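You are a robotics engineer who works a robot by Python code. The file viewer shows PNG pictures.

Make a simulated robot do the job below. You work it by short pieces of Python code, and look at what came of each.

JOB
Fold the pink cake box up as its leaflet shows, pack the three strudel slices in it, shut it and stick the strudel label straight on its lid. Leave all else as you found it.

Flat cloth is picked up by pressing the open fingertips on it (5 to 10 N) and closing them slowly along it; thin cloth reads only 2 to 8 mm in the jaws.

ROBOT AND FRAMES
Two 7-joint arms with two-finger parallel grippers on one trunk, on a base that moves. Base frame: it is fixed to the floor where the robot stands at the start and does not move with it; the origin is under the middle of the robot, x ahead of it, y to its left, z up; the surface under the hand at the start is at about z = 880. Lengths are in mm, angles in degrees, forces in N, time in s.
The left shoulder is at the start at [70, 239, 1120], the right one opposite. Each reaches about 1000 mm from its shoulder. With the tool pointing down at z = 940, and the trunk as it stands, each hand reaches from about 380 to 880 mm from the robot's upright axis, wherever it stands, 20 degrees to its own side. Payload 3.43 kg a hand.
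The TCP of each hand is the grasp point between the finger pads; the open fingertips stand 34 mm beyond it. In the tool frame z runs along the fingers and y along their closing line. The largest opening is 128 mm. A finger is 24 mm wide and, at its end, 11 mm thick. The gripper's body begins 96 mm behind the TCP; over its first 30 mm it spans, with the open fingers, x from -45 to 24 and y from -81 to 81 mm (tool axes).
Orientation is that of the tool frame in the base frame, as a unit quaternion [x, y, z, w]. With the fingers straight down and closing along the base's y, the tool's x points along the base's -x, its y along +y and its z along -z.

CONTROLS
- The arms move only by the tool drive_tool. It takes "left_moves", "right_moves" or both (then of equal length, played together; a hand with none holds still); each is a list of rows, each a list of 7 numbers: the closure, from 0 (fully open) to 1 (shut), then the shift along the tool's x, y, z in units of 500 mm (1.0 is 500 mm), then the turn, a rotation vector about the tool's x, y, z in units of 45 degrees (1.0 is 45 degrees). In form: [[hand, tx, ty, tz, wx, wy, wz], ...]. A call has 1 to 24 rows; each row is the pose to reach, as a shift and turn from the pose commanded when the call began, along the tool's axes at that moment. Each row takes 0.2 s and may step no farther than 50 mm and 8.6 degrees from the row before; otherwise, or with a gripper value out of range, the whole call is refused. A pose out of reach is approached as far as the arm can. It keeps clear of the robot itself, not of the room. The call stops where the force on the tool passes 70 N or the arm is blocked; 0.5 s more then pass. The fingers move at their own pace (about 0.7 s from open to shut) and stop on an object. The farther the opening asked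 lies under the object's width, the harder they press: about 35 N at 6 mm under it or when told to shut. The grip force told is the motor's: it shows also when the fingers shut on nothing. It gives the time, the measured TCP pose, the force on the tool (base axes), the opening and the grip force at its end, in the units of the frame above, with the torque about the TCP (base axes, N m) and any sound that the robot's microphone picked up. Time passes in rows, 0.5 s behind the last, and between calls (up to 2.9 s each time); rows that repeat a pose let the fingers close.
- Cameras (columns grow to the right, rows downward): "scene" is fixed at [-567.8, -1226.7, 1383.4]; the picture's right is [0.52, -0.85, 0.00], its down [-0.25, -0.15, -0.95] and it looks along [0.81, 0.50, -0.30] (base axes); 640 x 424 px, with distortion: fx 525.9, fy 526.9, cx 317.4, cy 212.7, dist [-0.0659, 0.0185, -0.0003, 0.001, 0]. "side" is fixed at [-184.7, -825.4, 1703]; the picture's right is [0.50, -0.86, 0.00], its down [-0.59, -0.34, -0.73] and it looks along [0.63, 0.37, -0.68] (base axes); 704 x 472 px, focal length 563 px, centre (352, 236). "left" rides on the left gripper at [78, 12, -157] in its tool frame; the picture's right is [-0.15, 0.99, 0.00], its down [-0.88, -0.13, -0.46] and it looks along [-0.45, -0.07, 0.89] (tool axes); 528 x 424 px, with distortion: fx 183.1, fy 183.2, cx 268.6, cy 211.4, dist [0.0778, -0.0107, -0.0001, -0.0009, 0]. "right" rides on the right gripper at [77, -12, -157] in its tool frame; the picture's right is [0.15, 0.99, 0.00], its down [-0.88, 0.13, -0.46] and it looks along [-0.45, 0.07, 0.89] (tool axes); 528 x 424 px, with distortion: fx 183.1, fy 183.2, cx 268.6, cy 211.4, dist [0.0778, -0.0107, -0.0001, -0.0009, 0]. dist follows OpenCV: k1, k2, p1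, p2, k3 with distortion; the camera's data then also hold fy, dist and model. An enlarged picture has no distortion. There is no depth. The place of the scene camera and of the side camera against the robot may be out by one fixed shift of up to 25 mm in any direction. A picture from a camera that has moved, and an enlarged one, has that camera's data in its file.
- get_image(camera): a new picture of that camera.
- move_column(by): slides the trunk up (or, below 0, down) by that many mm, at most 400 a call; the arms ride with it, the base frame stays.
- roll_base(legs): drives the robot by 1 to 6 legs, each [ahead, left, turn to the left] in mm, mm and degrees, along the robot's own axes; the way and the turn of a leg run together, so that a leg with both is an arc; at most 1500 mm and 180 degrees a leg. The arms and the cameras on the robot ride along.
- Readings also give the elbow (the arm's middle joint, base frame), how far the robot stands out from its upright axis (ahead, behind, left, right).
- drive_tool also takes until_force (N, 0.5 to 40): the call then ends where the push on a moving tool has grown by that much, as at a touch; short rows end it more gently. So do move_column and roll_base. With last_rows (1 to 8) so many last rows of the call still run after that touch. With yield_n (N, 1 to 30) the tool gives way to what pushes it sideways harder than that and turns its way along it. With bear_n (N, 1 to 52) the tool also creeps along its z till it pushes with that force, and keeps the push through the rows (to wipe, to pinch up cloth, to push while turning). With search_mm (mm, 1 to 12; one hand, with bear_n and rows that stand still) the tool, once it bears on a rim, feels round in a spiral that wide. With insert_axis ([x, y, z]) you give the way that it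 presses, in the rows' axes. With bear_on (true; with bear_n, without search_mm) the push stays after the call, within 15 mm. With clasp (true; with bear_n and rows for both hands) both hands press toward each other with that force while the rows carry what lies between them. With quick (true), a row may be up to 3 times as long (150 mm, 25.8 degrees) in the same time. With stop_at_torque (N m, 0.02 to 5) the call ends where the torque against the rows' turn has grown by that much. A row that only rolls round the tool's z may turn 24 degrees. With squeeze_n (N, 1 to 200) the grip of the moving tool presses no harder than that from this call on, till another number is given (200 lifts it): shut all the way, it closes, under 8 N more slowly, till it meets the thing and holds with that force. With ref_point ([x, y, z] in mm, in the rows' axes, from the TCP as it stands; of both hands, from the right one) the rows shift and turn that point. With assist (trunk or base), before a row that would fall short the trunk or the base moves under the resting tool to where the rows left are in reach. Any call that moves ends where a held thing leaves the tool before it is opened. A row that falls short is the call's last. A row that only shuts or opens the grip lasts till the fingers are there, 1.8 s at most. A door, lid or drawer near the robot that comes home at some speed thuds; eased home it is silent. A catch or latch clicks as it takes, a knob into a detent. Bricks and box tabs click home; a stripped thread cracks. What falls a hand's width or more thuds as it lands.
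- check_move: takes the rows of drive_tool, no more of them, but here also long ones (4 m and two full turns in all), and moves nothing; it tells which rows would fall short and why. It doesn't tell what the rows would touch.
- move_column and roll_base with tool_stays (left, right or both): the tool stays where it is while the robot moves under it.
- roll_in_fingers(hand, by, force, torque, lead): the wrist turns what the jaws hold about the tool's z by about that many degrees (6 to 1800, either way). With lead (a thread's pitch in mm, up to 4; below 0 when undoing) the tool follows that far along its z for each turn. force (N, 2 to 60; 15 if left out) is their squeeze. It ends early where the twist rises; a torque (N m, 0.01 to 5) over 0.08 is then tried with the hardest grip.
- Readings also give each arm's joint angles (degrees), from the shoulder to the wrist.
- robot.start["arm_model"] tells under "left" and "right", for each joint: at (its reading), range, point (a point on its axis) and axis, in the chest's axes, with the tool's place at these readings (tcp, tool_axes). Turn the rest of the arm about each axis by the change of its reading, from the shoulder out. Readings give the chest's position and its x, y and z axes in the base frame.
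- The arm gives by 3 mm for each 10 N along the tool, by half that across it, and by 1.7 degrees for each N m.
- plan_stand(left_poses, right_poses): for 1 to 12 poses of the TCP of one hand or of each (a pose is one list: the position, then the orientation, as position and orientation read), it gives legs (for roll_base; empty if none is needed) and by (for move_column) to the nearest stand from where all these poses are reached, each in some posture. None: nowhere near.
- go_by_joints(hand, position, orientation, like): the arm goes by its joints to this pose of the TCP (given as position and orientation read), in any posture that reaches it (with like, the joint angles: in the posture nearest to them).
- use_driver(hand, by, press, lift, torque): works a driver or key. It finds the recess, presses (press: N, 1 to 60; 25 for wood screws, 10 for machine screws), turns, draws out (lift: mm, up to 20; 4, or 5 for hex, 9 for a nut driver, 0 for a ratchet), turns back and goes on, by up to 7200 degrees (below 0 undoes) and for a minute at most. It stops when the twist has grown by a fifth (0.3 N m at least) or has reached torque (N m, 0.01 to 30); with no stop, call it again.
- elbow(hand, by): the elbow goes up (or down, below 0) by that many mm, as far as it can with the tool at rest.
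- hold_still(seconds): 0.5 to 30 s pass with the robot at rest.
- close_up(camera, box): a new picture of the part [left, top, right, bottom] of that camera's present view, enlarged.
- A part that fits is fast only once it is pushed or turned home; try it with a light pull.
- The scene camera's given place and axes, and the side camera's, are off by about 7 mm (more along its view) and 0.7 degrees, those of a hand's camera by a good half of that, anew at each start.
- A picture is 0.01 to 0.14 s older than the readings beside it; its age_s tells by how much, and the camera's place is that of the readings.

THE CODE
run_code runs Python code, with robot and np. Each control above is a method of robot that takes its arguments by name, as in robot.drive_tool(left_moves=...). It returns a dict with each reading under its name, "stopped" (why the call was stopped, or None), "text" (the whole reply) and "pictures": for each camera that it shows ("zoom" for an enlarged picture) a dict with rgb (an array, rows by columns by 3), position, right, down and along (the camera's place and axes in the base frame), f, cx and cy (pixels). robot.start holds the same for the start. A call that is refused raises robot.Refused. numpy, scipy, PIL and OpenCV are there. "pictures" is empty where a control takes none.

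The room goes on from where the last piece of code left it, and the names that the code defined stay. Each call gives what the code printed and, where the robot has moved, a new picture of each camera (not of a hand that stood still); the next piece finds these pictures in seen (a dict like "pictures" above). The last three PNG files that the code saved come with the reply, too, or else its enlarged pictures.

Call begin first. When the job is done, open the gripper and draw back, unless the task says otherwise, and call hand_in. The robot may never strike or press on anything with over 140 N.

Request:
begin()

```text
The code runs in /workdir/runs/start0.
time: 0.0
left_position: [560.0, -57.7, 1158.3]
left_orientation: [0.0, 1.0, 0.001, -0.001]
left_ft_force: [0.2, 0.5, 0.0]
left_ft_torque: [0.0, 0.04, 0.0]
left_finger_gap: 127.9
left_grasp_force: 0.1
left_joint angles: [108.3, 4.9, -71.9, 79.7, -74.5, 111.7, -99.3]
left_elbow: [472.8, 244.2, 1265.4]
right_position: [385.6, -430.8, 1101.3]
right_orientation: [-0.001, 1.0, 0.0, -0.001]
right_ft_force: [0.9, 0.7, -0.5]
right_ft_torque: [-0.04, 0.01, 0.03]
right_finger_gap: 127.9
right_grasp_force: 0.0
right_joint angles: [3.6, 123.3, 10.9, 124.0, 125.4, -82.7, 33.8]
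right_elbow: [88.7, -595.9, 1360.8]
trunk travel left (down, up): [-600.0, 340.0]
robot x, y, heading: [1.8, -2.4, 0.2]
stands out: [605.0, 299.0, 319.0, 685.0]
chest position: [3.0, -1.8, 1118.8]
chest axes: [[1.0, 0.0, -0.0033], [0.0, 1.0, 0.0019], [0.0033, -0.0019, 1.0]]
at 0 s; pictures: scene, right, left, side
```

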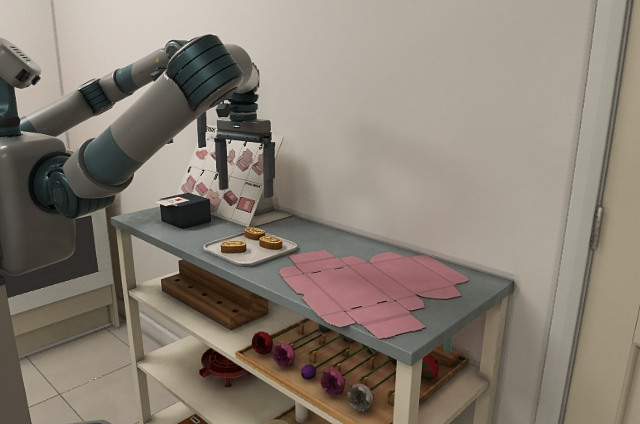

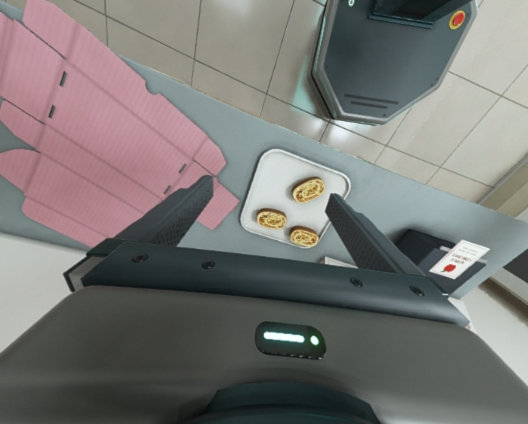

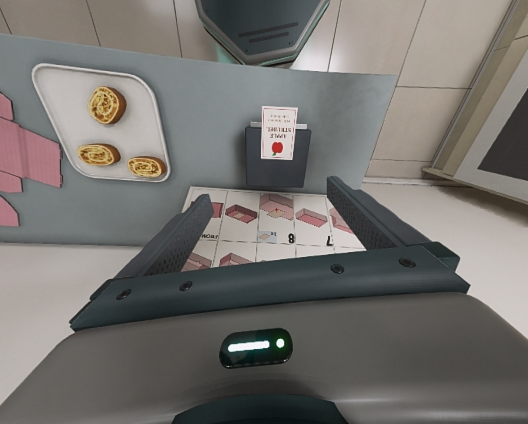

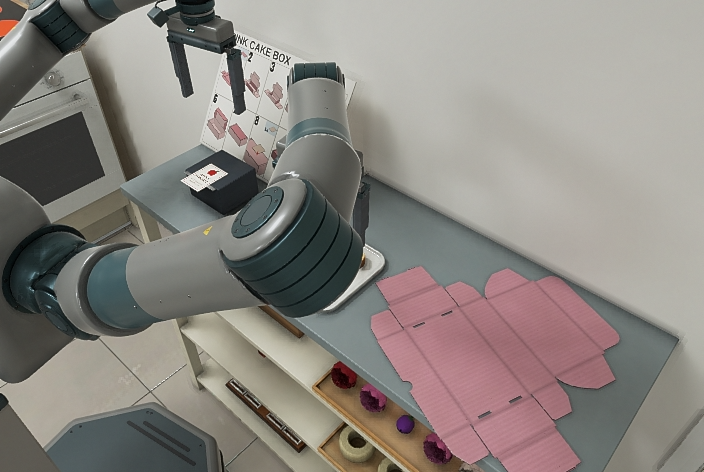

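```python
import numpy as np, cv2
from PIL import Image
print(robot.start.keys())
for k,v in robot.start.items():
    if k not in('pictures','text'): print(k, v)
for c,p in robot.start['pictures'].items():
    print(c,{k:(v if k!='rgb' else v.shape) for k,v in p.items()})
r=robot.close_up(camera='scene',box=[170,110,300,230])
r=robot.close_up(camera='side',box=[190,20,370,200])
```

```text
dict_keys(['stopped', 'text', 'time', 'left_position', 'left_orientation', 'left_ft_force', 'left_ft_torque', 'left_finger_gap', 'left_grasp_force', 'left_joint angles', 'left_elbow', 'right_position', 'right_orientation', 'right_ft_force', 'right_ft_torque', 'right_finger_gap', 'right_grasp_force', 'right_joint angles', 'right_elbow', 'trunk travel left (down, up)', 'robot x, y, heading', 'stands out', 'chest position', 'chest axes', 'pictures', 'arm_model'])
stopped None
time 0.0
left_position [560.0, -57.7, 1158.3]
left_orientation [0.0, 1.0, 0.001, -0.001]
left_ft_force [0.2, 0.5, 0.0]
left_ft_torque [0.0, 0.04, 0.0]
left_finger_gap 127.9
left_grasp_force 0.1
left_joint angles [108.3, 4.9, -71.9, 79.7, -74.5, 111.7, -99.3]
left_elbow [472.8, 244.2, 1265.4]
right_position [385.6, -430.8, 1101.3]
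right_orientation [-0.001, 1.0, 0.0, -0.001]
right_ft_force [0.9, 0.7, -0.5]
right_ft_torque [-0.04, 0.01, 0.03]
right_finger_gap 127.9
right_grasp_force 0.0
right_joint angles [3.6, 123.3, 10.9, 124.0, 125.4, -82.7, 33.8]
right_elbow [88.7, -595.9, 1360.8]
trunk travel left (down, up) [-600.0, 340.0]
robot x, y, heading [1.8, -2.4, 0.2]
stands out [605.0, 299.0, 319.0, 685.0]
chest position [3.0, -1.8, 1118.8]
chest axes [[1.0, 0.0, -0.0033], [0.0, 1.0, 0.0019], [0.0033, -0.0019, 1.0]]
arm_model {'left': {'at': [108.26, 4.89, -71.92, 79.72, -74.51, 111.69, -99.28], 'range': [[-66.0, 170.0], [-23.0, 147.0], [-147.0, 147.0], [2.0, 144.0], [-164.0, 164.0], [-115.0, 115.0], [-172.0, 172.0]], 'point': [[66.4, 165.4, 0.3], [66.4, 241.5, 0.1], [187.8, 252.6, 40.6], [470.6, 247.4, 145.6], [517.0, 157.0, 194.0], [550.8, -52.6, 279.4], [551.1, -52.8, 224.4]], 'axis': [[0.0, -1.0, 0.0019], [-0.3164, 0.0018, 0.9486], [-0.9452, -0.0859, -0.3151], [0.3259, -0.3109, -0.8928], [-0.1478, 0.916, -0.373], [0.9869, 0.1612, 0.005], [-0.0055, 0.0027, 1.0]], 'slides': [False, False, False, False, False, False, False], 'tcp': [552.1, -53.3, 43.4], 'tool_axes': [[-1.0, 0.0, -0.0055], [0.0, 1.0, -0.0027], [0.0055, -0.0027, -1.0]]}, 'right': {'at': [3.58, 123.34, 10.92, 123.96, 125.45, -82.75, 33.8], 'range': [[-66.0, 170.0], [-23.0, 147.0], [-147.0, 147.0], [2.0, 144.0], [-164.0, 164.0], [-115.0, 115.0], [-172.0, 172.0]], 'point': [[66.3, -161.2, 0.9], [66.3, -237.3, 1.0], [61.7, -344.6, 71.7], [82.5, -591.4, 243.9], [188.0, -552.5, 249.6], [376.6, -426.0, 221.5], [377.0, -426.2, 166.5]], 'axis': [[0.0, -1.0, 0.0019], [-0.9978, -0.0001, -0.0657], [-0.0361, -0.8344, 0.55], [-0.2429, 0.5412, 0.8051], [0.8242, 0.5528, -0.1229], [0.5576, -0.8301, 0.0059], [0.006, -0.003, -1.0]], 'slides': [False, False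, False, False, False, False, False], 'tcp': [378.1, -426.7, -14.5], 'tool_axes': [[-1.0, -0.0016, -0.006], [-0.0016, 1.0, -0.0031], [0.006, -0.003, -1.0]]}}
scene {'position': array([ -567.8, -1226.7,  1383.4]), 'right': array([ 0.5221, -0.8529,  0.    ]), 'down': array([-0.2533, -0.155 , -0.9549]), 'along': array([ 0.8144,  0.4985, -0.2969]), 'f': 525.9, 'cx': 317.4, 'cy': 212.7, 'fy': 526.9, 'dist': array([-0.0659,  0.0185, -0.0003,  0.001 ,  0.    ]), 'model': 'radial', 'age_s': 0.099, 'rgb': (424, 640, 3)}
right {'position': array([ 308. , -442.2, 1256.1]), 'right': array([-1.485e-01,  9.889e-01,  8.000e-04]), 'down': array([0.8801, 0.1318, 0.4562]), 'along': array([ 0.4509,  0.0684, -0.8899]), 'f': 183.1, 'cx': 268.6, 'cy': 211.4, 'fy': 183.2, 'dist': array([ 0.0778, -0.0107, -0.0001, -0.0009,  0.    ]), 'model': 'radial', 'age_s': 0.092, 'rgb': (424, 528, 3)}
left {'position': array([ 481.9,  -44.8, 1315.6]), 'right': array([1.474e-01, 9.891e-01, 3.000e-04]), 'down': array([ 0.8812, -0.1315,  0.4542]), 'along': array([ 0.4493, -0.0666, -0.891 ]), 'f': 183.1, 'cx': 268.6, 'cy': 211.4, 'fy': 183.2, 'dist': array([ 0.0778, -0.0107, -0.0001, -0.0009,  0.    ]), 'model': 'radial', 'age_s': 0.103, 'rgb': (424, 528, 3)}
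side {'position': array([-184.7, -825.4, 1703. ]), 'right': array([ 0.5025, -0.8646,  0.    ]), 'down': array([-0.591 , -0.3435, -0.7299]), 'along': array([ 0.631 ,  0.3668, -0.6836]), 'f': 563.0, 'cx': 352.0, 'cy': 236.0, 'age_s': 0.109, 'rgb': (472, 704, 3)}
at 0 s; pictures: 002_zoom.png, 003_zoom.png
```

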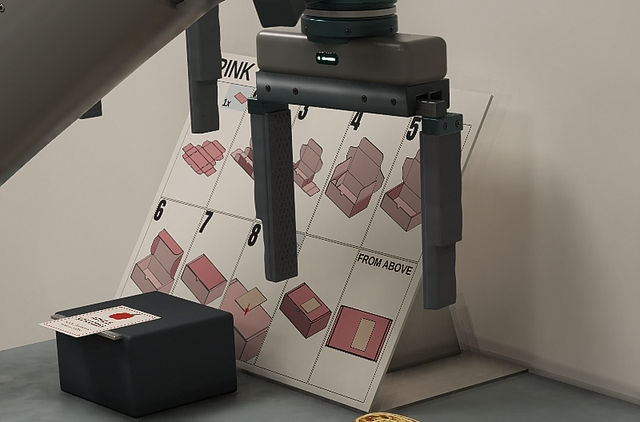

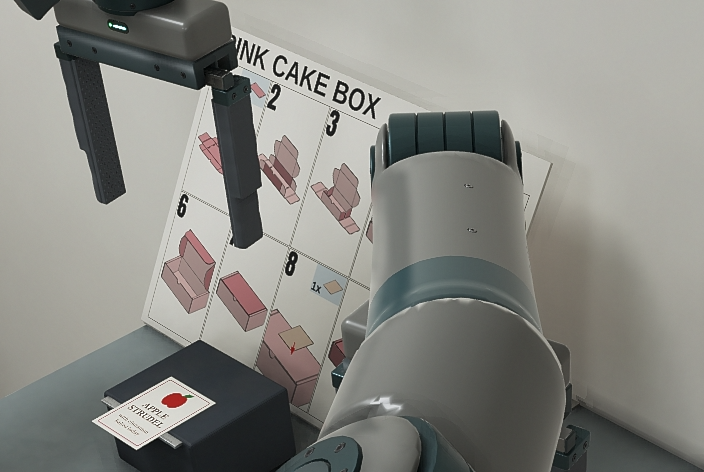

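```python
from scipy.spatial.transform import Rotation as Rot, Slerp
np.set_printoptions(precision=1,suppress=True,linewidth=150)
def Kof(p): return np.array([[p['f'],0,p['cx']],[0,p.get('fy',p['f']),p['cy']],[0,0,1.]])
def ray(p,u,v):
    if 'dist' in p and p['dist'] is not None:
        q=cv2.undistortPointsIter(np.array([[[u,v]]],float),Kof(p),np.array(p['dist'],float),None,None,(cv2.TERM_CRITERIA_COUNT|cv2.TERM_CRITERIA_EPS,50,1e-8))[0,0]
    else: q=((u-p['cx'])/p['f'],(v-p['cy'])/p.get('fy',p['f']))
    d=q[0]*np.array(p['right'])+q[1]*np.array(p['down'])+np.array(p['along'])
    return np.array(p['position'],float),d/np.linalg.norm(d)
def onz(p,u,v,z):
    o,d=ray(p,u,v); return o+d*(z-o[2])/d[2]
def proj(p,X):
    X=np.atleast_2d(np.array(X,float))-np.array(p['position'])
    c=np.stack([X@p['right'],X@p['down'],X@p['along']],1)
    dist=np.array(p['dist'],float) if 'dist' in p and p['dist'] is not None else np.zeros(5)
    return cv2.projectPoints(c,np.zeros(3),np.zeros(3),Kof(p),dist)[0][:,0]
def tri(obs):
    A=np.zeros((3,3));b=np.zeros(3);L=[]
    for p,u,v in obs:
        o,d=ray(p,u,v);M=np.eye(3)-np.outer(d,d);A+=M;b+=M@o;L.append((o,M))
    X=np.linalg.solve(A,b);return X,[round(float(np.linalg.norm(M@(X-o))),1) for o,M in L]
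P=robot.start['pictures']
for n,(u,v) in dict(tabFL=(120,186),tabBR=(679,338),blA=(377,283),blB=(422,265),blC=(506,268),blD=(554,276),blE=(621,338),blF=(580,460),blG=(371,316),notch=(411,384)).items():
    print(n,onz(P['side'],u,v,880))
for n,(u,v) in dict(tabFL=(111,218),tabBR=(514,281),tabFR=(411,353),lf=(248,226),tray=(250,250)).items():
    print(n,onz(P['scene'],u,v,880))
for n,(u,v) in dict(s1=(106,103),s2=(97,154),s3=(146,166),lab=(278,133),lfl=(190,187),tabFL=(398,75)).items():
    print(n,onz(P['left'],u,v,880))
```

```text
tabFL [449.  176.9 880. ]
tabBR [  638.2 -1024.7   880. ]
blA [ 482.9 -494.1  880. ]
blB [ 571.9 -549.7  880. ]
blC [ 649.4 -699.7  880. ]
blD [ 676.2 -789.4  880. ]
blE [ 586.  -934.9  880. ]
blF [ 321.7 -926.8  880. ]
blG [ 404.8 -523.5  880. ]
notch [ 311.9 -650.6  880. ]
tabFL [424.7 144.7 880. ]
tabBR [  599.4 -1040.    880. ]
tabFR [ 197.1 -949.7  880. ]
lf [ 590.9 -274.4  880. ]
tray [ 439.2 -402.4  880. ]
s1 [ 420.5 -355.5  880. ]
s2 [ 507.  -427.5  880. ]
s3 [ 544.3 -338.5  880. ]
lab [516. -29. 880.]
lfl [ 606.3 -258.9  880. ]
tabFL [456.7 201.7 880. ]
at 0 s; pictures: none, as the robot has not moved
```

```python
S={'last':robot.start}
def upd(r):
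    S['last']=r; return r
def pose(h):
    r=S['last']; return np.array(r[h+'_position'],float),Rot.from_quat(r[h+'_orientation'])
G={'left':0.0,'right':0.0}
def gapc(mm): return float(np.clip(1-mm/128.,0,1))
RD=Rot.from_quat([0,1,0,0])
def Rz(a): return Rot.from_euler('z',a,degrees=True)
def Rax(ax,a):
    ax=np.array(ax,float); return Rot.from_rotvec(ax/np.linalg.norm(ax)*np.radians(a))
def nsteps(p0,R0,p1,R1,step=45,ang=8):
    return max(1,int(np.ceil(np.linalg.norm(p1-p0)/step)),int(np.ceil(np.degrees((R0.inv()*R1).magnitude())/ang)))
def interp(p0,R0,p1,R1,n):
    rv=(R0.inv()*R1).as_rotvec()
    return [(p0+(p1-p0)*t,R0*Rot.from_rotvec(rv*t)) for t in np.arange(1,n+1)/n]
def torow(p0,R0,p,R,g):
    return [float(g)]+list(map(float,R0.inv().apply(p-p0)/500))+list(map(float,np.degrees((R0.inv()*R).as_rotvec())/45))
def show(r,hs=('left','right')):
    for h in hs:
        R=Rot.from_quat(r[h+'_orientation'])
        print(h,'p',np.array(r[h+'_position']),'z',np.round(R.apply([0,0,1]),2).tolist(),'y',np.round(R.apply([0,1,0]),2).tolist(),'F',np.array(r[h+'_ft_force']),'gap',r[h+'_finger_gap'],'gf',r[h+'_grasp_force'])
    if r['stopped']: print('STOPPED',r['stopped'])
    for l in r['text'].split('\n'):
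        if any(w in l.lower() for w in('sound','click','thud','heard','short','crack','tear','microph')): print('  >>',l)
def run(paths,verbose=True,**kw):
    # paths: {hand:[(p,R,g),...]} absolute poses, played in chunks
    n=max(len(v) for v in paths.values())
    for h in paths: paths[h]=paths[h]+[paths[h][-1]]*(n-len(paths[h]))
    base={h:pose(h) for h in paths}
    for i in range(0,n,20):
        a={h+'_moves':[torow(*base[h],*w) for w in paths[h][i:i+20]] for h in paths}
        r=upd(robot.drive_tool(**a,**kw))
        for h in paths:
            w=paths[h][min(i+19,n-1)]; G[h]=w[2]; base[h]=(w[0],w[1])
        if r['stopped']: break
    if verbose or r['stopped']: show(r,list(paths))
    return r
def mkpath(h,wps,step=45,ang=8):
    p0,R0=pose(h);g0=G[h];out=[]
    for w in wps:
        p1=p0 if w[0] is None else np.array(w[0],float)
        R1=R0 if len(w)<2 or w[1] is None else w[1]
        g1=g0 if len(w)<3 or w[2] is None else w[2]
        out+=[(p,R,g1) for p,R in interp(p0,R0,p1,R1,nsteps(p0,R0,p1,R1,step,ang))]
        p0,R0,g0=p1,R1,g1
    return out
def go(h,p=None,R=None,g=None,step=45,ang=8,**kw):
    return run({h:mkpath(h,[(p,R,g)],step,ang)},**kw)
def gow(h,wps,step=45,ang=8,**kw):
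    return run({h:mkpath(h,wps,step,ang)},**kw)
def chk(h,wps):
    p0,R0=pose(h)
    r=robot.check_move(**{h+'_moves':[torow(p0,R0,np.array(w[0],float),w[1],G[h]) for w in wps]})
    print(r['text']); return r
def pic(c):
    return robot.get_image(camera=c)['pictures'][c]
def zoom(c,box,name=None):
    p=robot.close_up(camera=c,box=[int(b) for b in box])['pictures']['zoom']
    if name: Image.fromarray(p['rgb']).save(name+'.png')
    return p
RL=Rz(-12)*Rax([0,1,0],-40)*RD
print(RL.apply([0,0,1]))
chk('left',[([480,-40,1180],RL)])
chk('right',[([400,-680,1200],Rz(-12)*RD)])
```

```text
[ 0.6 -0.1 -0.8]
every row is in reach
every row is in reach
at 0 s; pictures: scene, side
```

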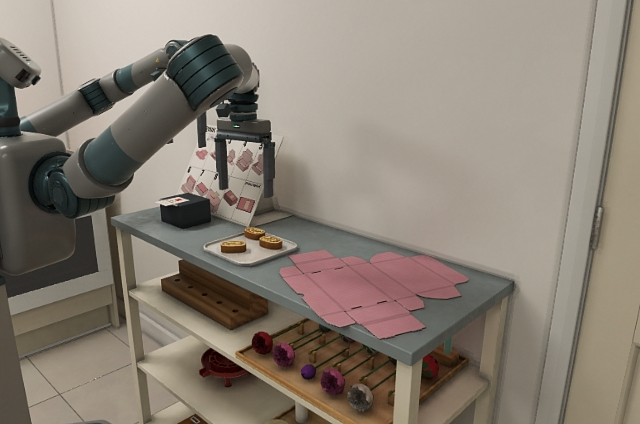

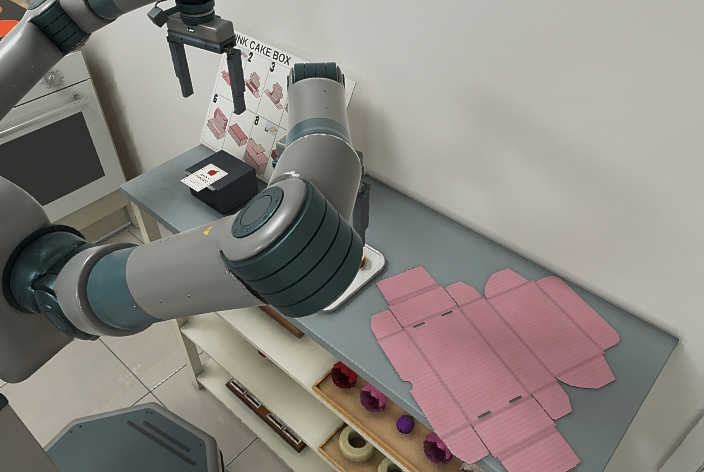

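```python
RL=Rz(-12)*Rax([0,1,0],-50)*RD
go('left',[480,-70,1130],RL)
go('right',[400,-700,1150],Rz(-12)*RD)
```

```text
left p [ 478.8  -69.6 1131.5] z [0.75, -0.16, -0.64] y [0.21, 0.98, -0.0] F [0.1 0.8 0.6] gap 127.9 gf 0.0
right p [ 399.5 -698.6 1151.2] z [0.01, -0.01, -1.0] y [0.21, 0.98, -0.0] F [ 0.1 -0.7  0.7] gap 127.9 gf 0.1
at 6 s; pictures: scene, right, left, side
```

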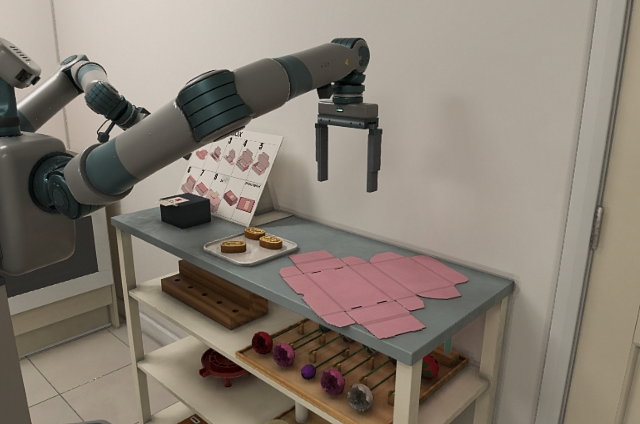

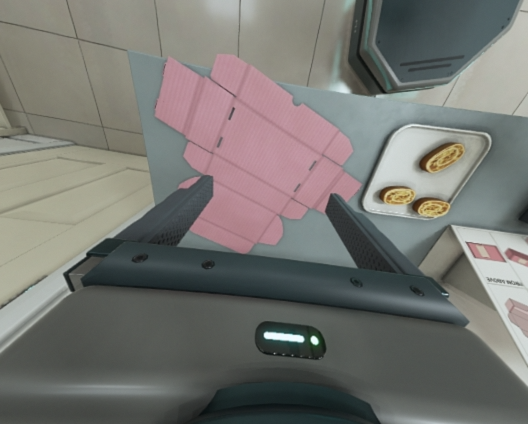

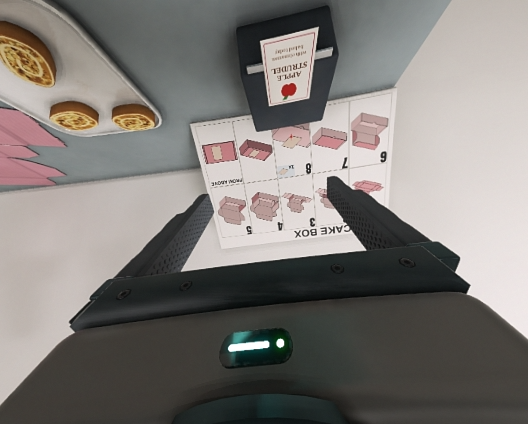

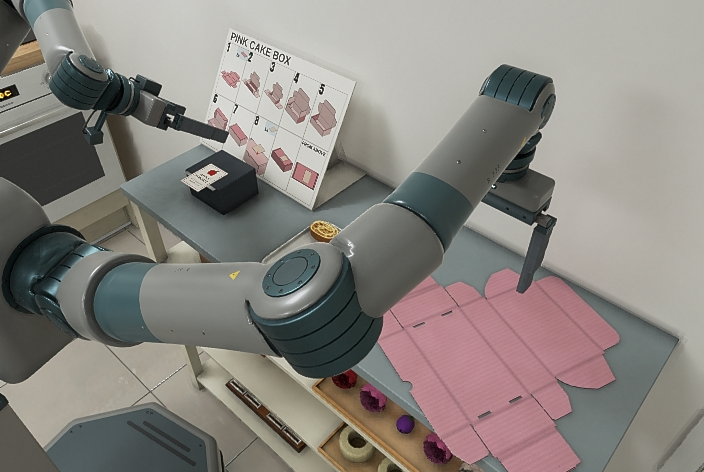

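```python
def zs(c,box,name,rot=False,sc=1.0):
    p=zoom(c,box)
    im=Image.fromarray(p['rgb'])
    if rot: im=im.rotate(180)
    if sc!=1: im=im.resize((int(im.width*sc),int(im.height*sc)),Image.LANCZOS)
    im.save(name+'.png'); return p
p=zs('side',[205,35,300,125],'a',sc=1.6)
p=zs('side',[260,60,355,150],'b',sc=1.6)
p=zs('left',[190,85,400,250],'c',rot=True,sc=2)
```

```text
at 6 s; pictures: a.png, b.png, c.png
```

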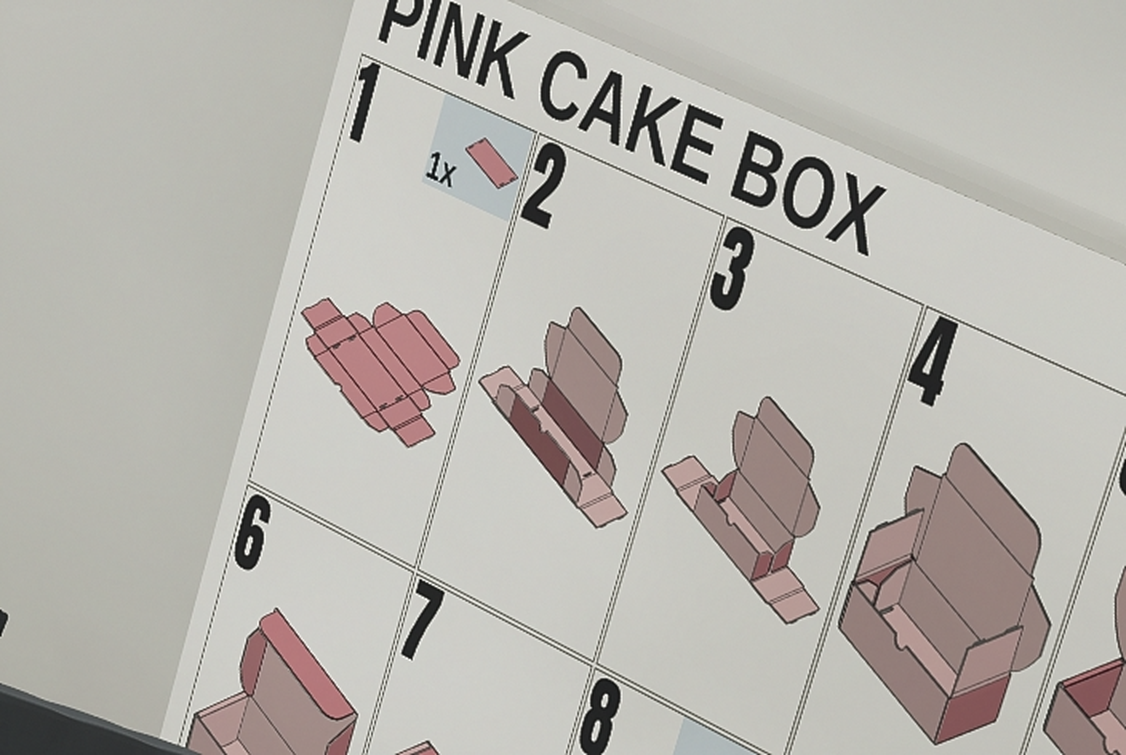

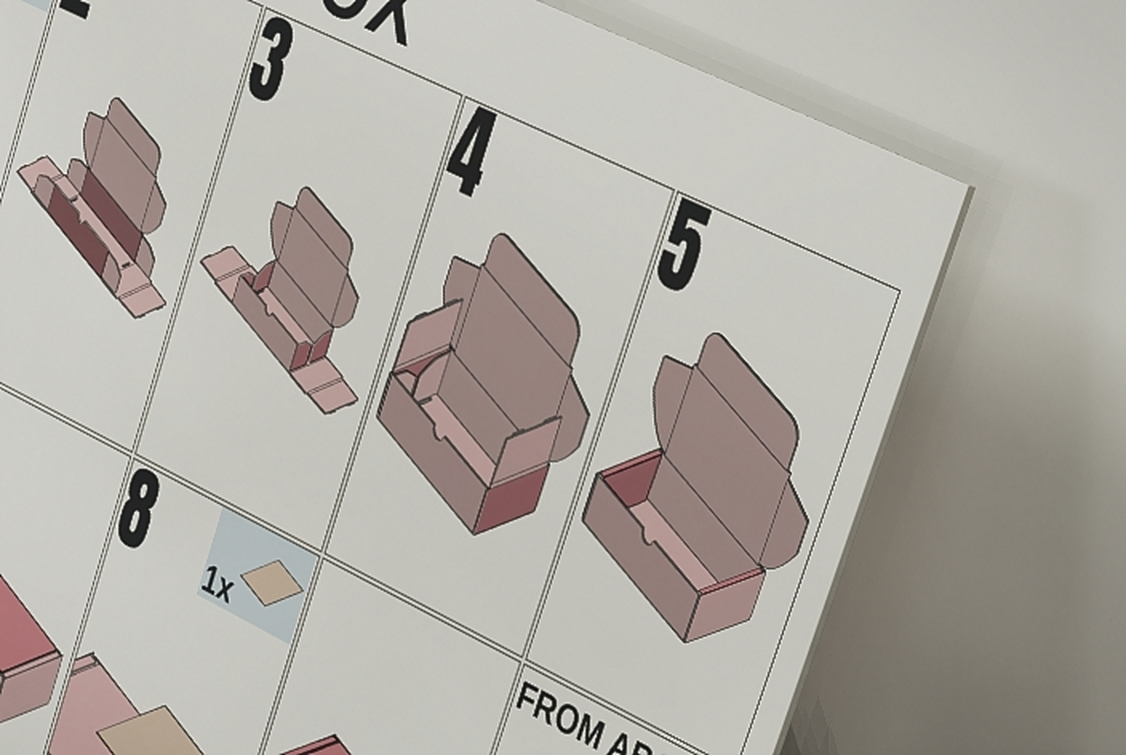

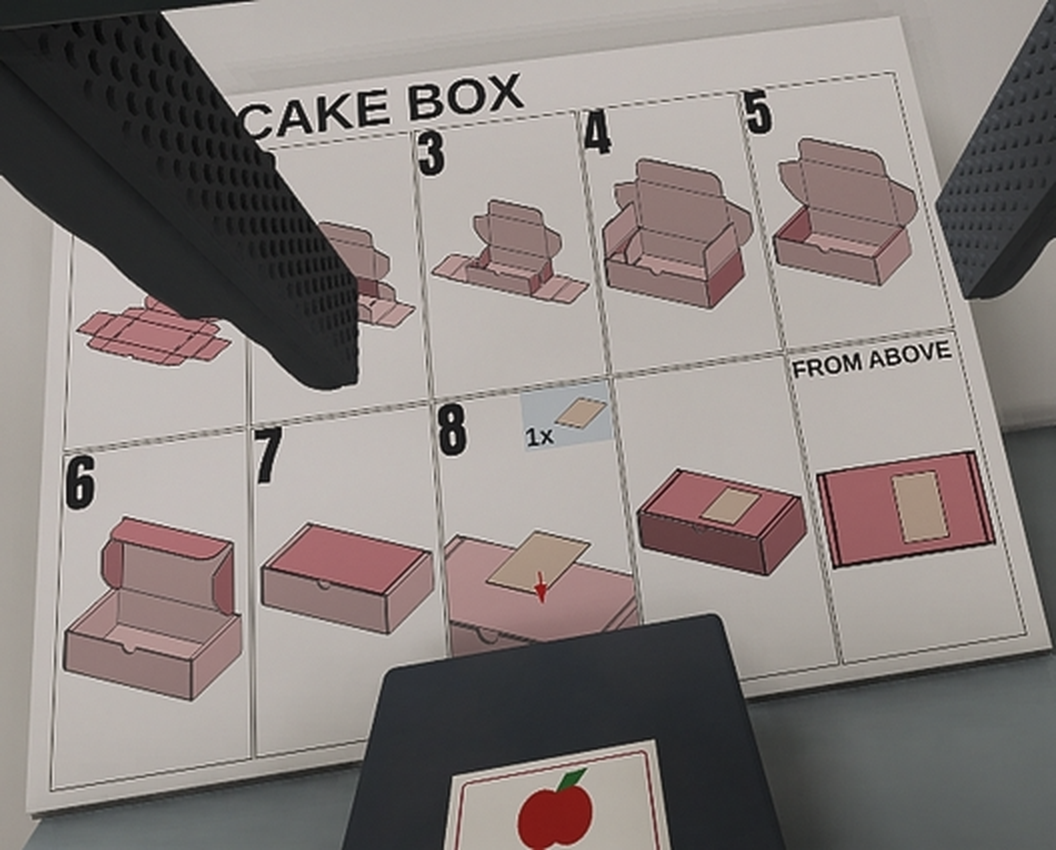

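```python
p=zs('left',[195,128,280,178],'a',rot=True,sc=2);pLeaf=p
p=zs('left',[300,100,400,170],'b',rot=True,sc=2)
p=zs('left',[210,180,320,235],'c',rot=True,sc=2)
```

```text
at 6 s; pictures: a.png, b.png, c.png
```

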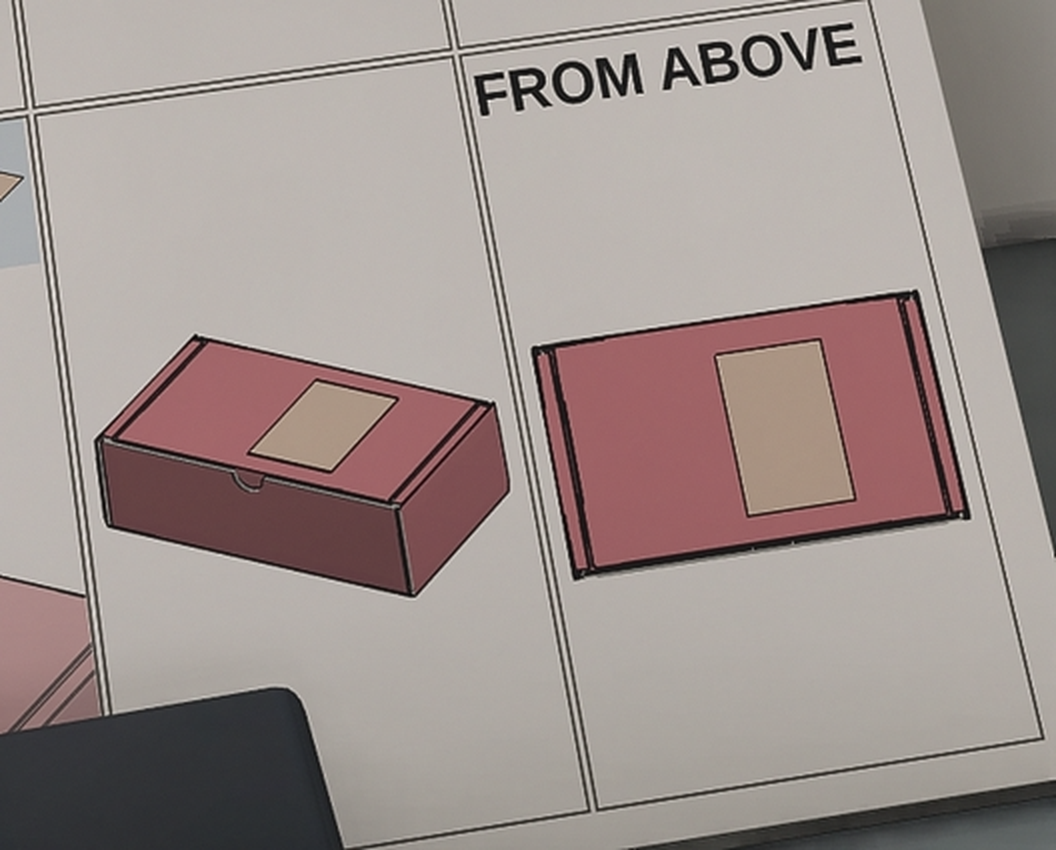

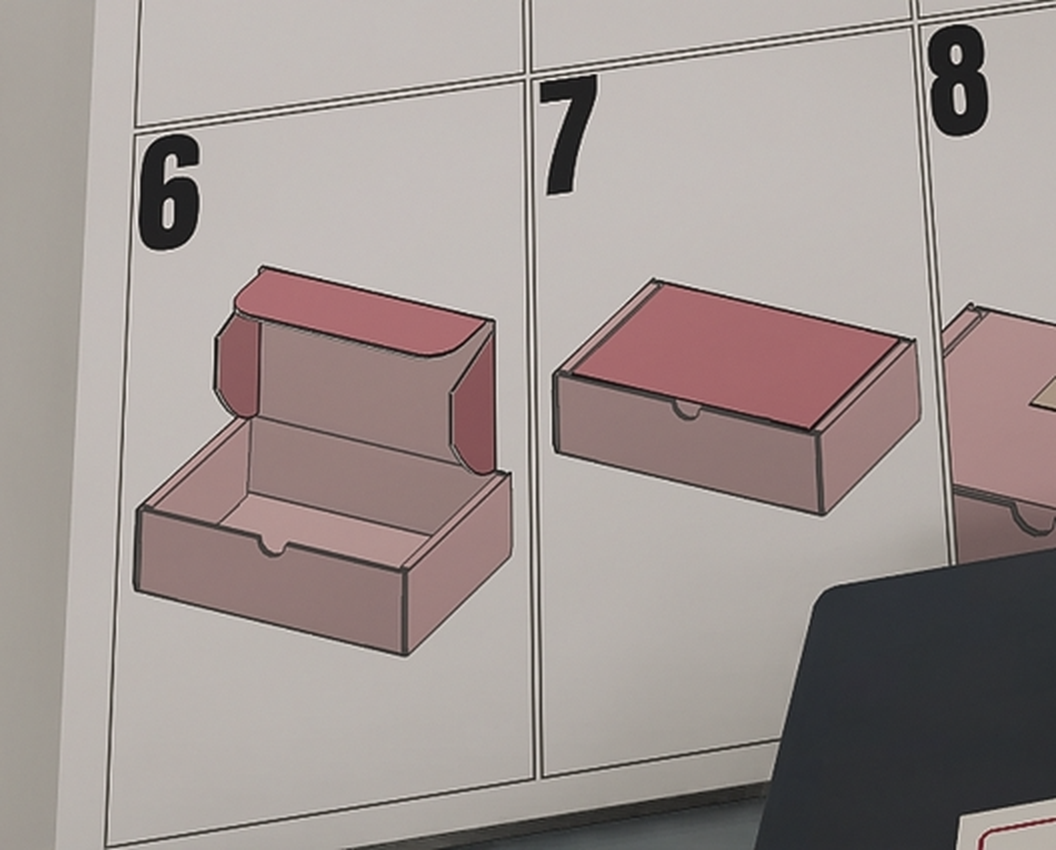

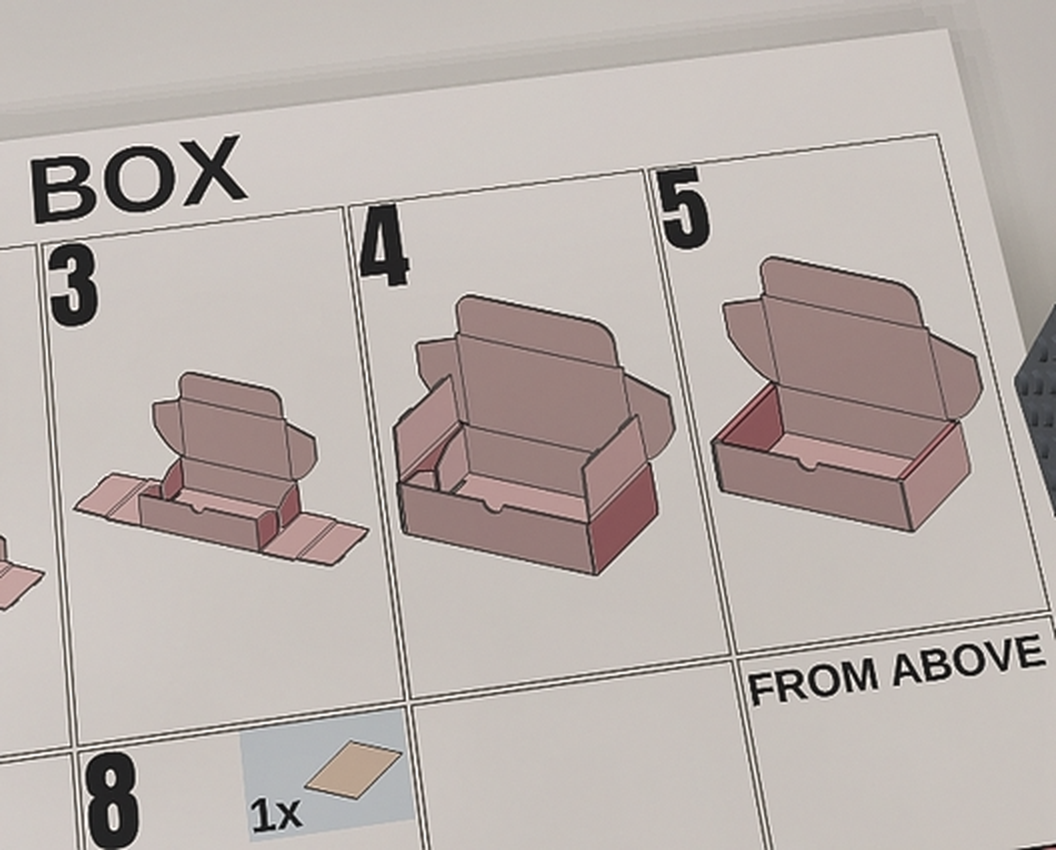

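```python
go('right',[470,-720,1130],Rz(-22)*Rax([0,1,0],-8)*RD)
def topview(p,x0,x1,y0,y1,z,s=2.0,ang=0,org=(0,0),grid=50):
    # picture up = +x' , picture left = +y' in a frame turned by ang about org
    xs=np.arange(x1,x0,-1/s);ys=np.arange(y1,y0,-1/s)
    X,Y=np.meshgrid(xs,ys,indexing='ij')
    c,sn=np.cos(np.radians(ang)),np.sin(np.radians(ang))
    W=np.stack([org[0]+c*X-sn*Y,org[1]+sn*X+c*Y,np.full(X.shape,float(z))],-1).reshape(-1,3)
    D=W-np.array(p['position']);a=(D@p['right'])/(D@p['along']);b=(D@p['down'])/(D@p['along'])
    if 'dist' in p and p['dist'] is not None:
        k1,k2,p1,p2,k3=p['dist'];r2=a*a+b*b;k=1+k1*r2+k2*r2*r2+k3*r2**3
        a,b=a*k+2*p1*a*b+p2*(r2+2*a*a),b*k+p1*(r2+2*b*b)+2*p2*a*b
    u=(p['f']*a+p['cx']).reshape(X.shape).astype(np.float32);v=(p.get('fy',p['f'])*b+p['cy']).reshape(X.shape).astype(np.float32)
    im=cv2.remap(p['rgb'],u,v,cv2.INTER_CUBIC)
    if grid:
        ov=im.copy()
        for gx in np.arange(np.ceil(x0/grid)*grid,x1,grid):
            r=int(round((x1-gx)*s));cv2.line(ov,(0,r),(im.shape[1],r),(0,255,255),1);cv2.putText(im,str(int(gx)),(2,r-2),0,0.45,(255,255,0),1);cv2.putText(ov,str(int(gx)),(2,r-2),0,0.45,(255,255,0),1)
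        for gy in np.arange(np.ceil(y0/grid)*grid,y1,grid):
            cc=int(round((y1-gy)*s));cv2.line(ov,(cc,0),(cc,im.shape[0]),(0,255,255),1);cv2.putText(im,str(int(gy)),(cc+2,12),0,0.45,(255,255,0),1);cv2.putText(ov,str(int(gy)),(cc+2,12),0,0.45,(255,255,0),1)
        im=cv2.addWeighted(im,0.7,ov,0.3,0)
    return im
def save(im,n): Image.fromarray(im).save(n+'.png')
p=zoom('right',[120,20,400,260]);pB0=p
print({k:v for k,v in p.items() if k!='rgb'},p['rgb'].shape)
save(topview(p,200,720,-1020,-420,880,s=1.8),'a')
```

```text
right p [ 469.4 -720.  1130.8] z [0.12, -0.05, -0.99] y [0.38, 0.93, -0.0] F [ 0.3 -0.2  0.3] gap 127.9 gf 0.0
{'position': array([ 374.9, -695.1, 1276.2]), 'right': array([ 0.2,  1. , -0. ]), 'down': array([ 0.8, -0.2,  0.6]), 'along': array([ 0.5, -0.2, -0.8]), 'f': 341.5, 'cx': 277.8, 'cy': 334.8, 'age_s': 0.1} (425, 528, 3)
at 7 s; pictures: scene, right, side, a.png
```

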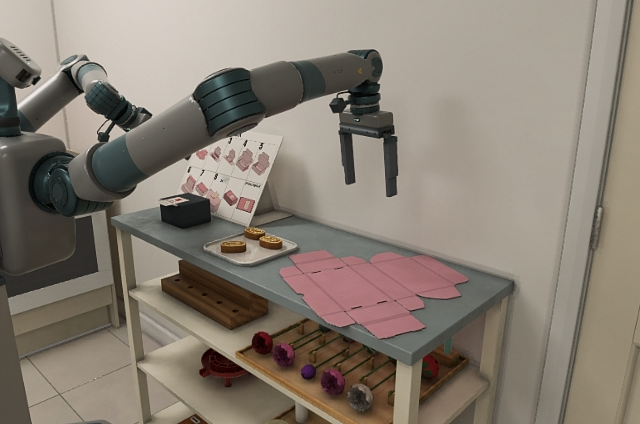

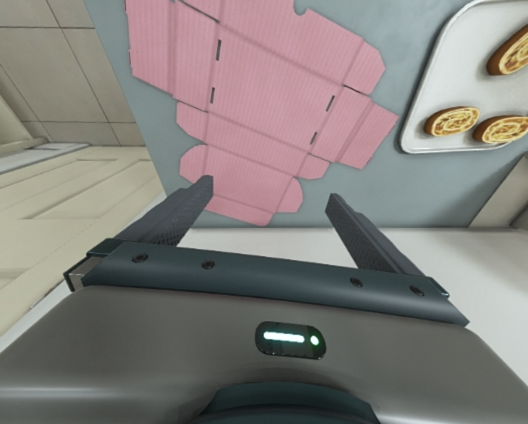

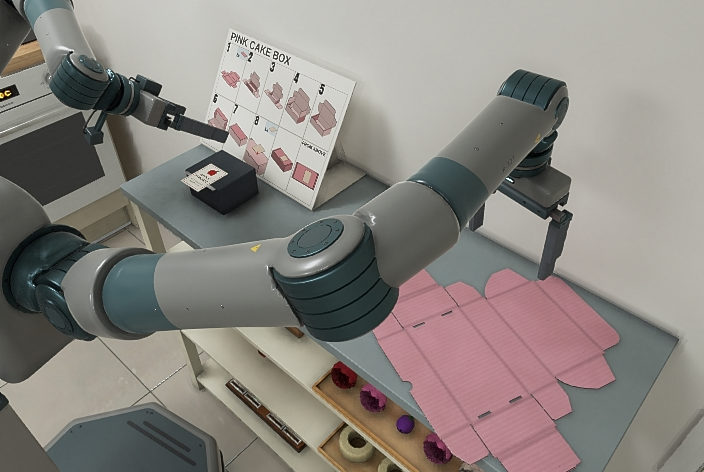

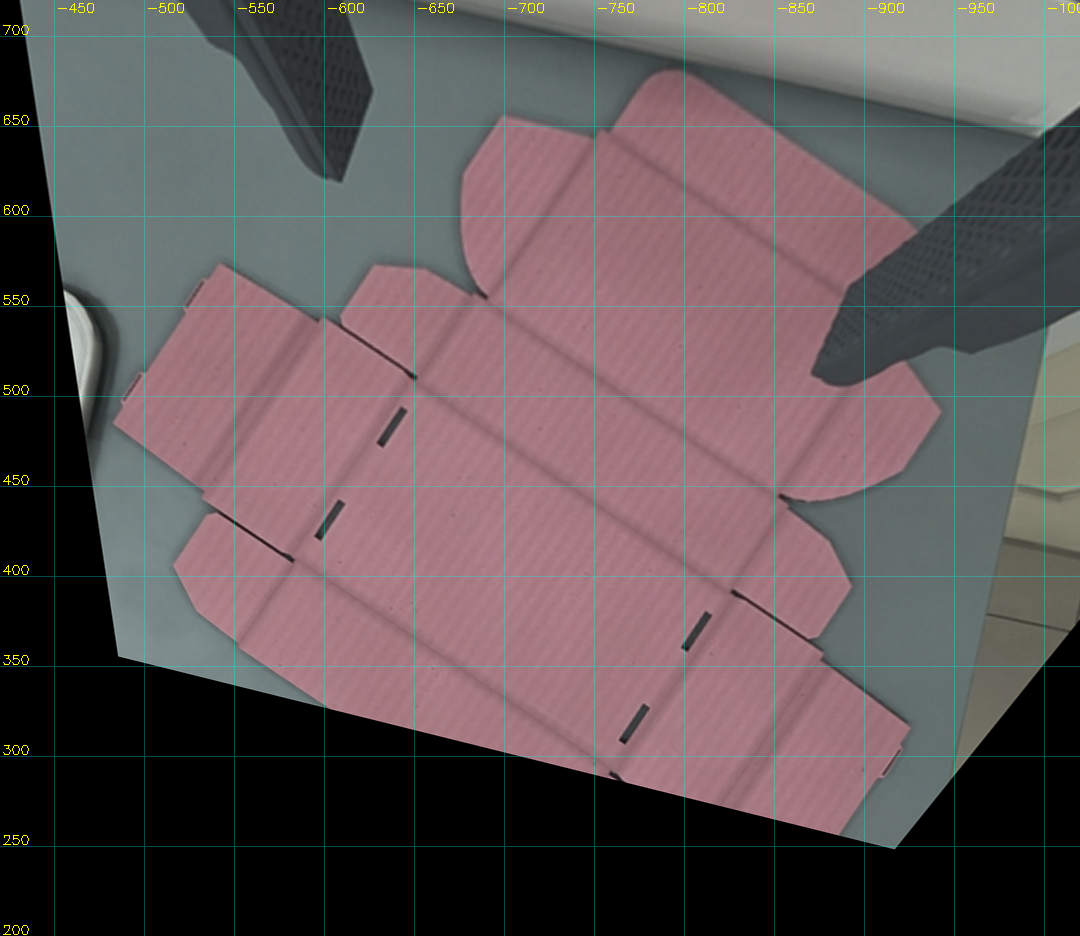

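```python
np.set_printoptions(precision=2,suppress=True,linewidth=150)
go('right',[420,-720,1170],Rz(-34)*Rax([0,1,0],-6)*RD)
p=zoom('right',[120,10,420,250]);pB1=p
save(topview(p,-160,340,-290,290,881,s=2,ang=-34,org=(400,-705)),'a')
```

```text
right p [ 419.  -720.5 1169.1] z [0.09, -0.06, -0.99] y [0.56, 0.83, -0.0] F [ 0.1 -0.8 -0.4] gap 127.9 gf 0.1
at 8 s; pictures: scene, right, side, a.png
```

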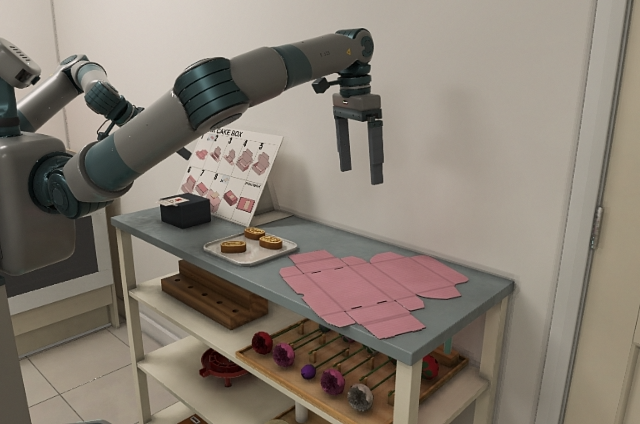

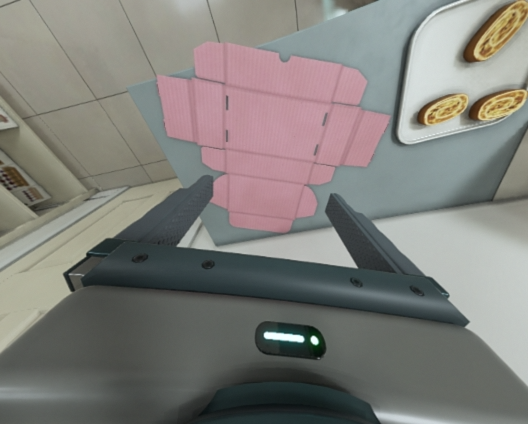

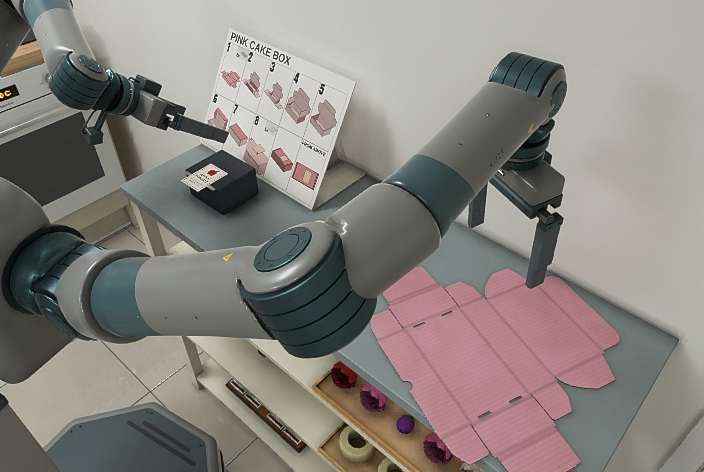

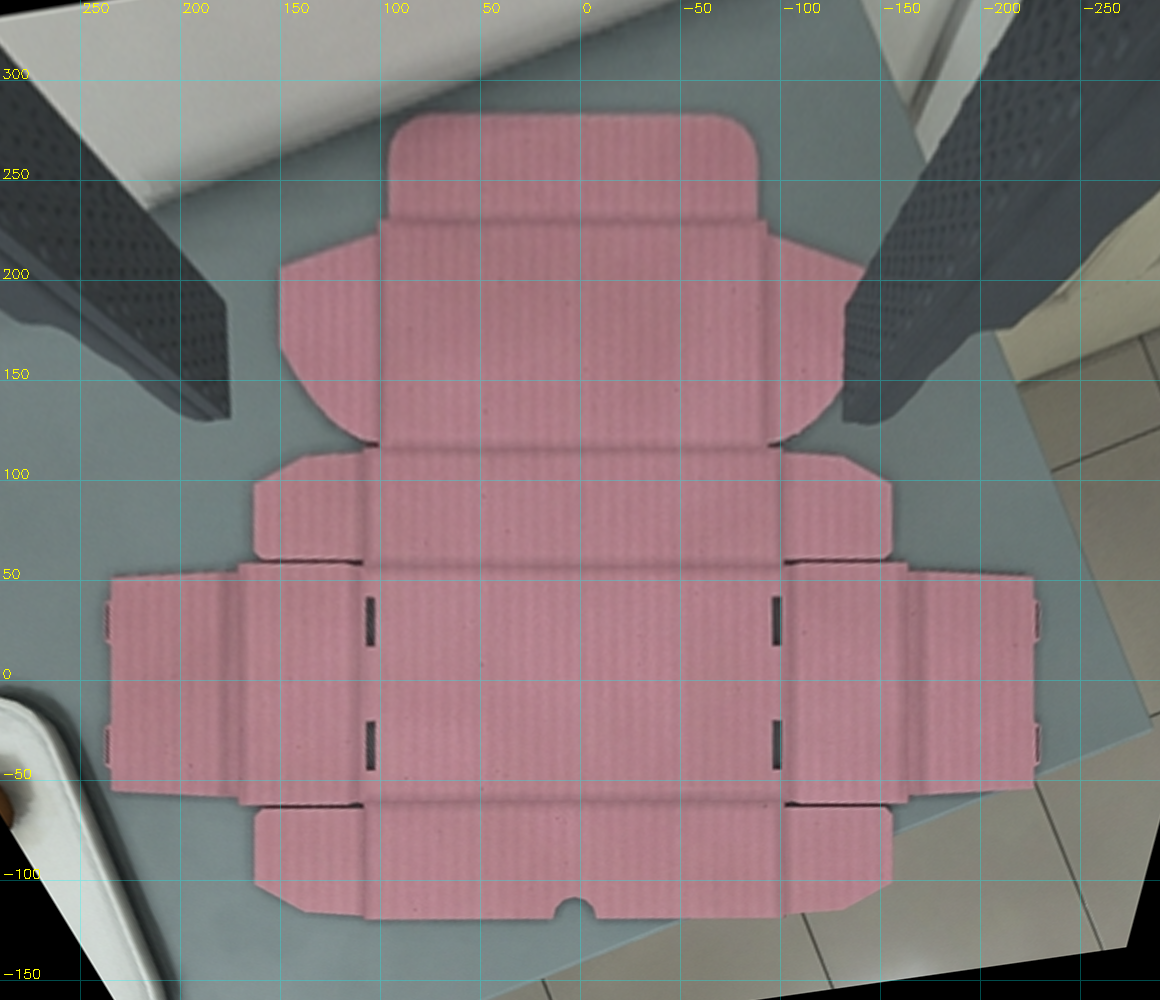

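```python
import time
p=zs('scene',[330,280,450,360],'a',sc=1.6)
p=zs('scene',[325,150,400,200],'b',sc=1.4)
p=zs('side',[440,370,600,472],'c',sc=1.5)
```

```text
at 8 s; pictures: a.png, b.png, c.png
```

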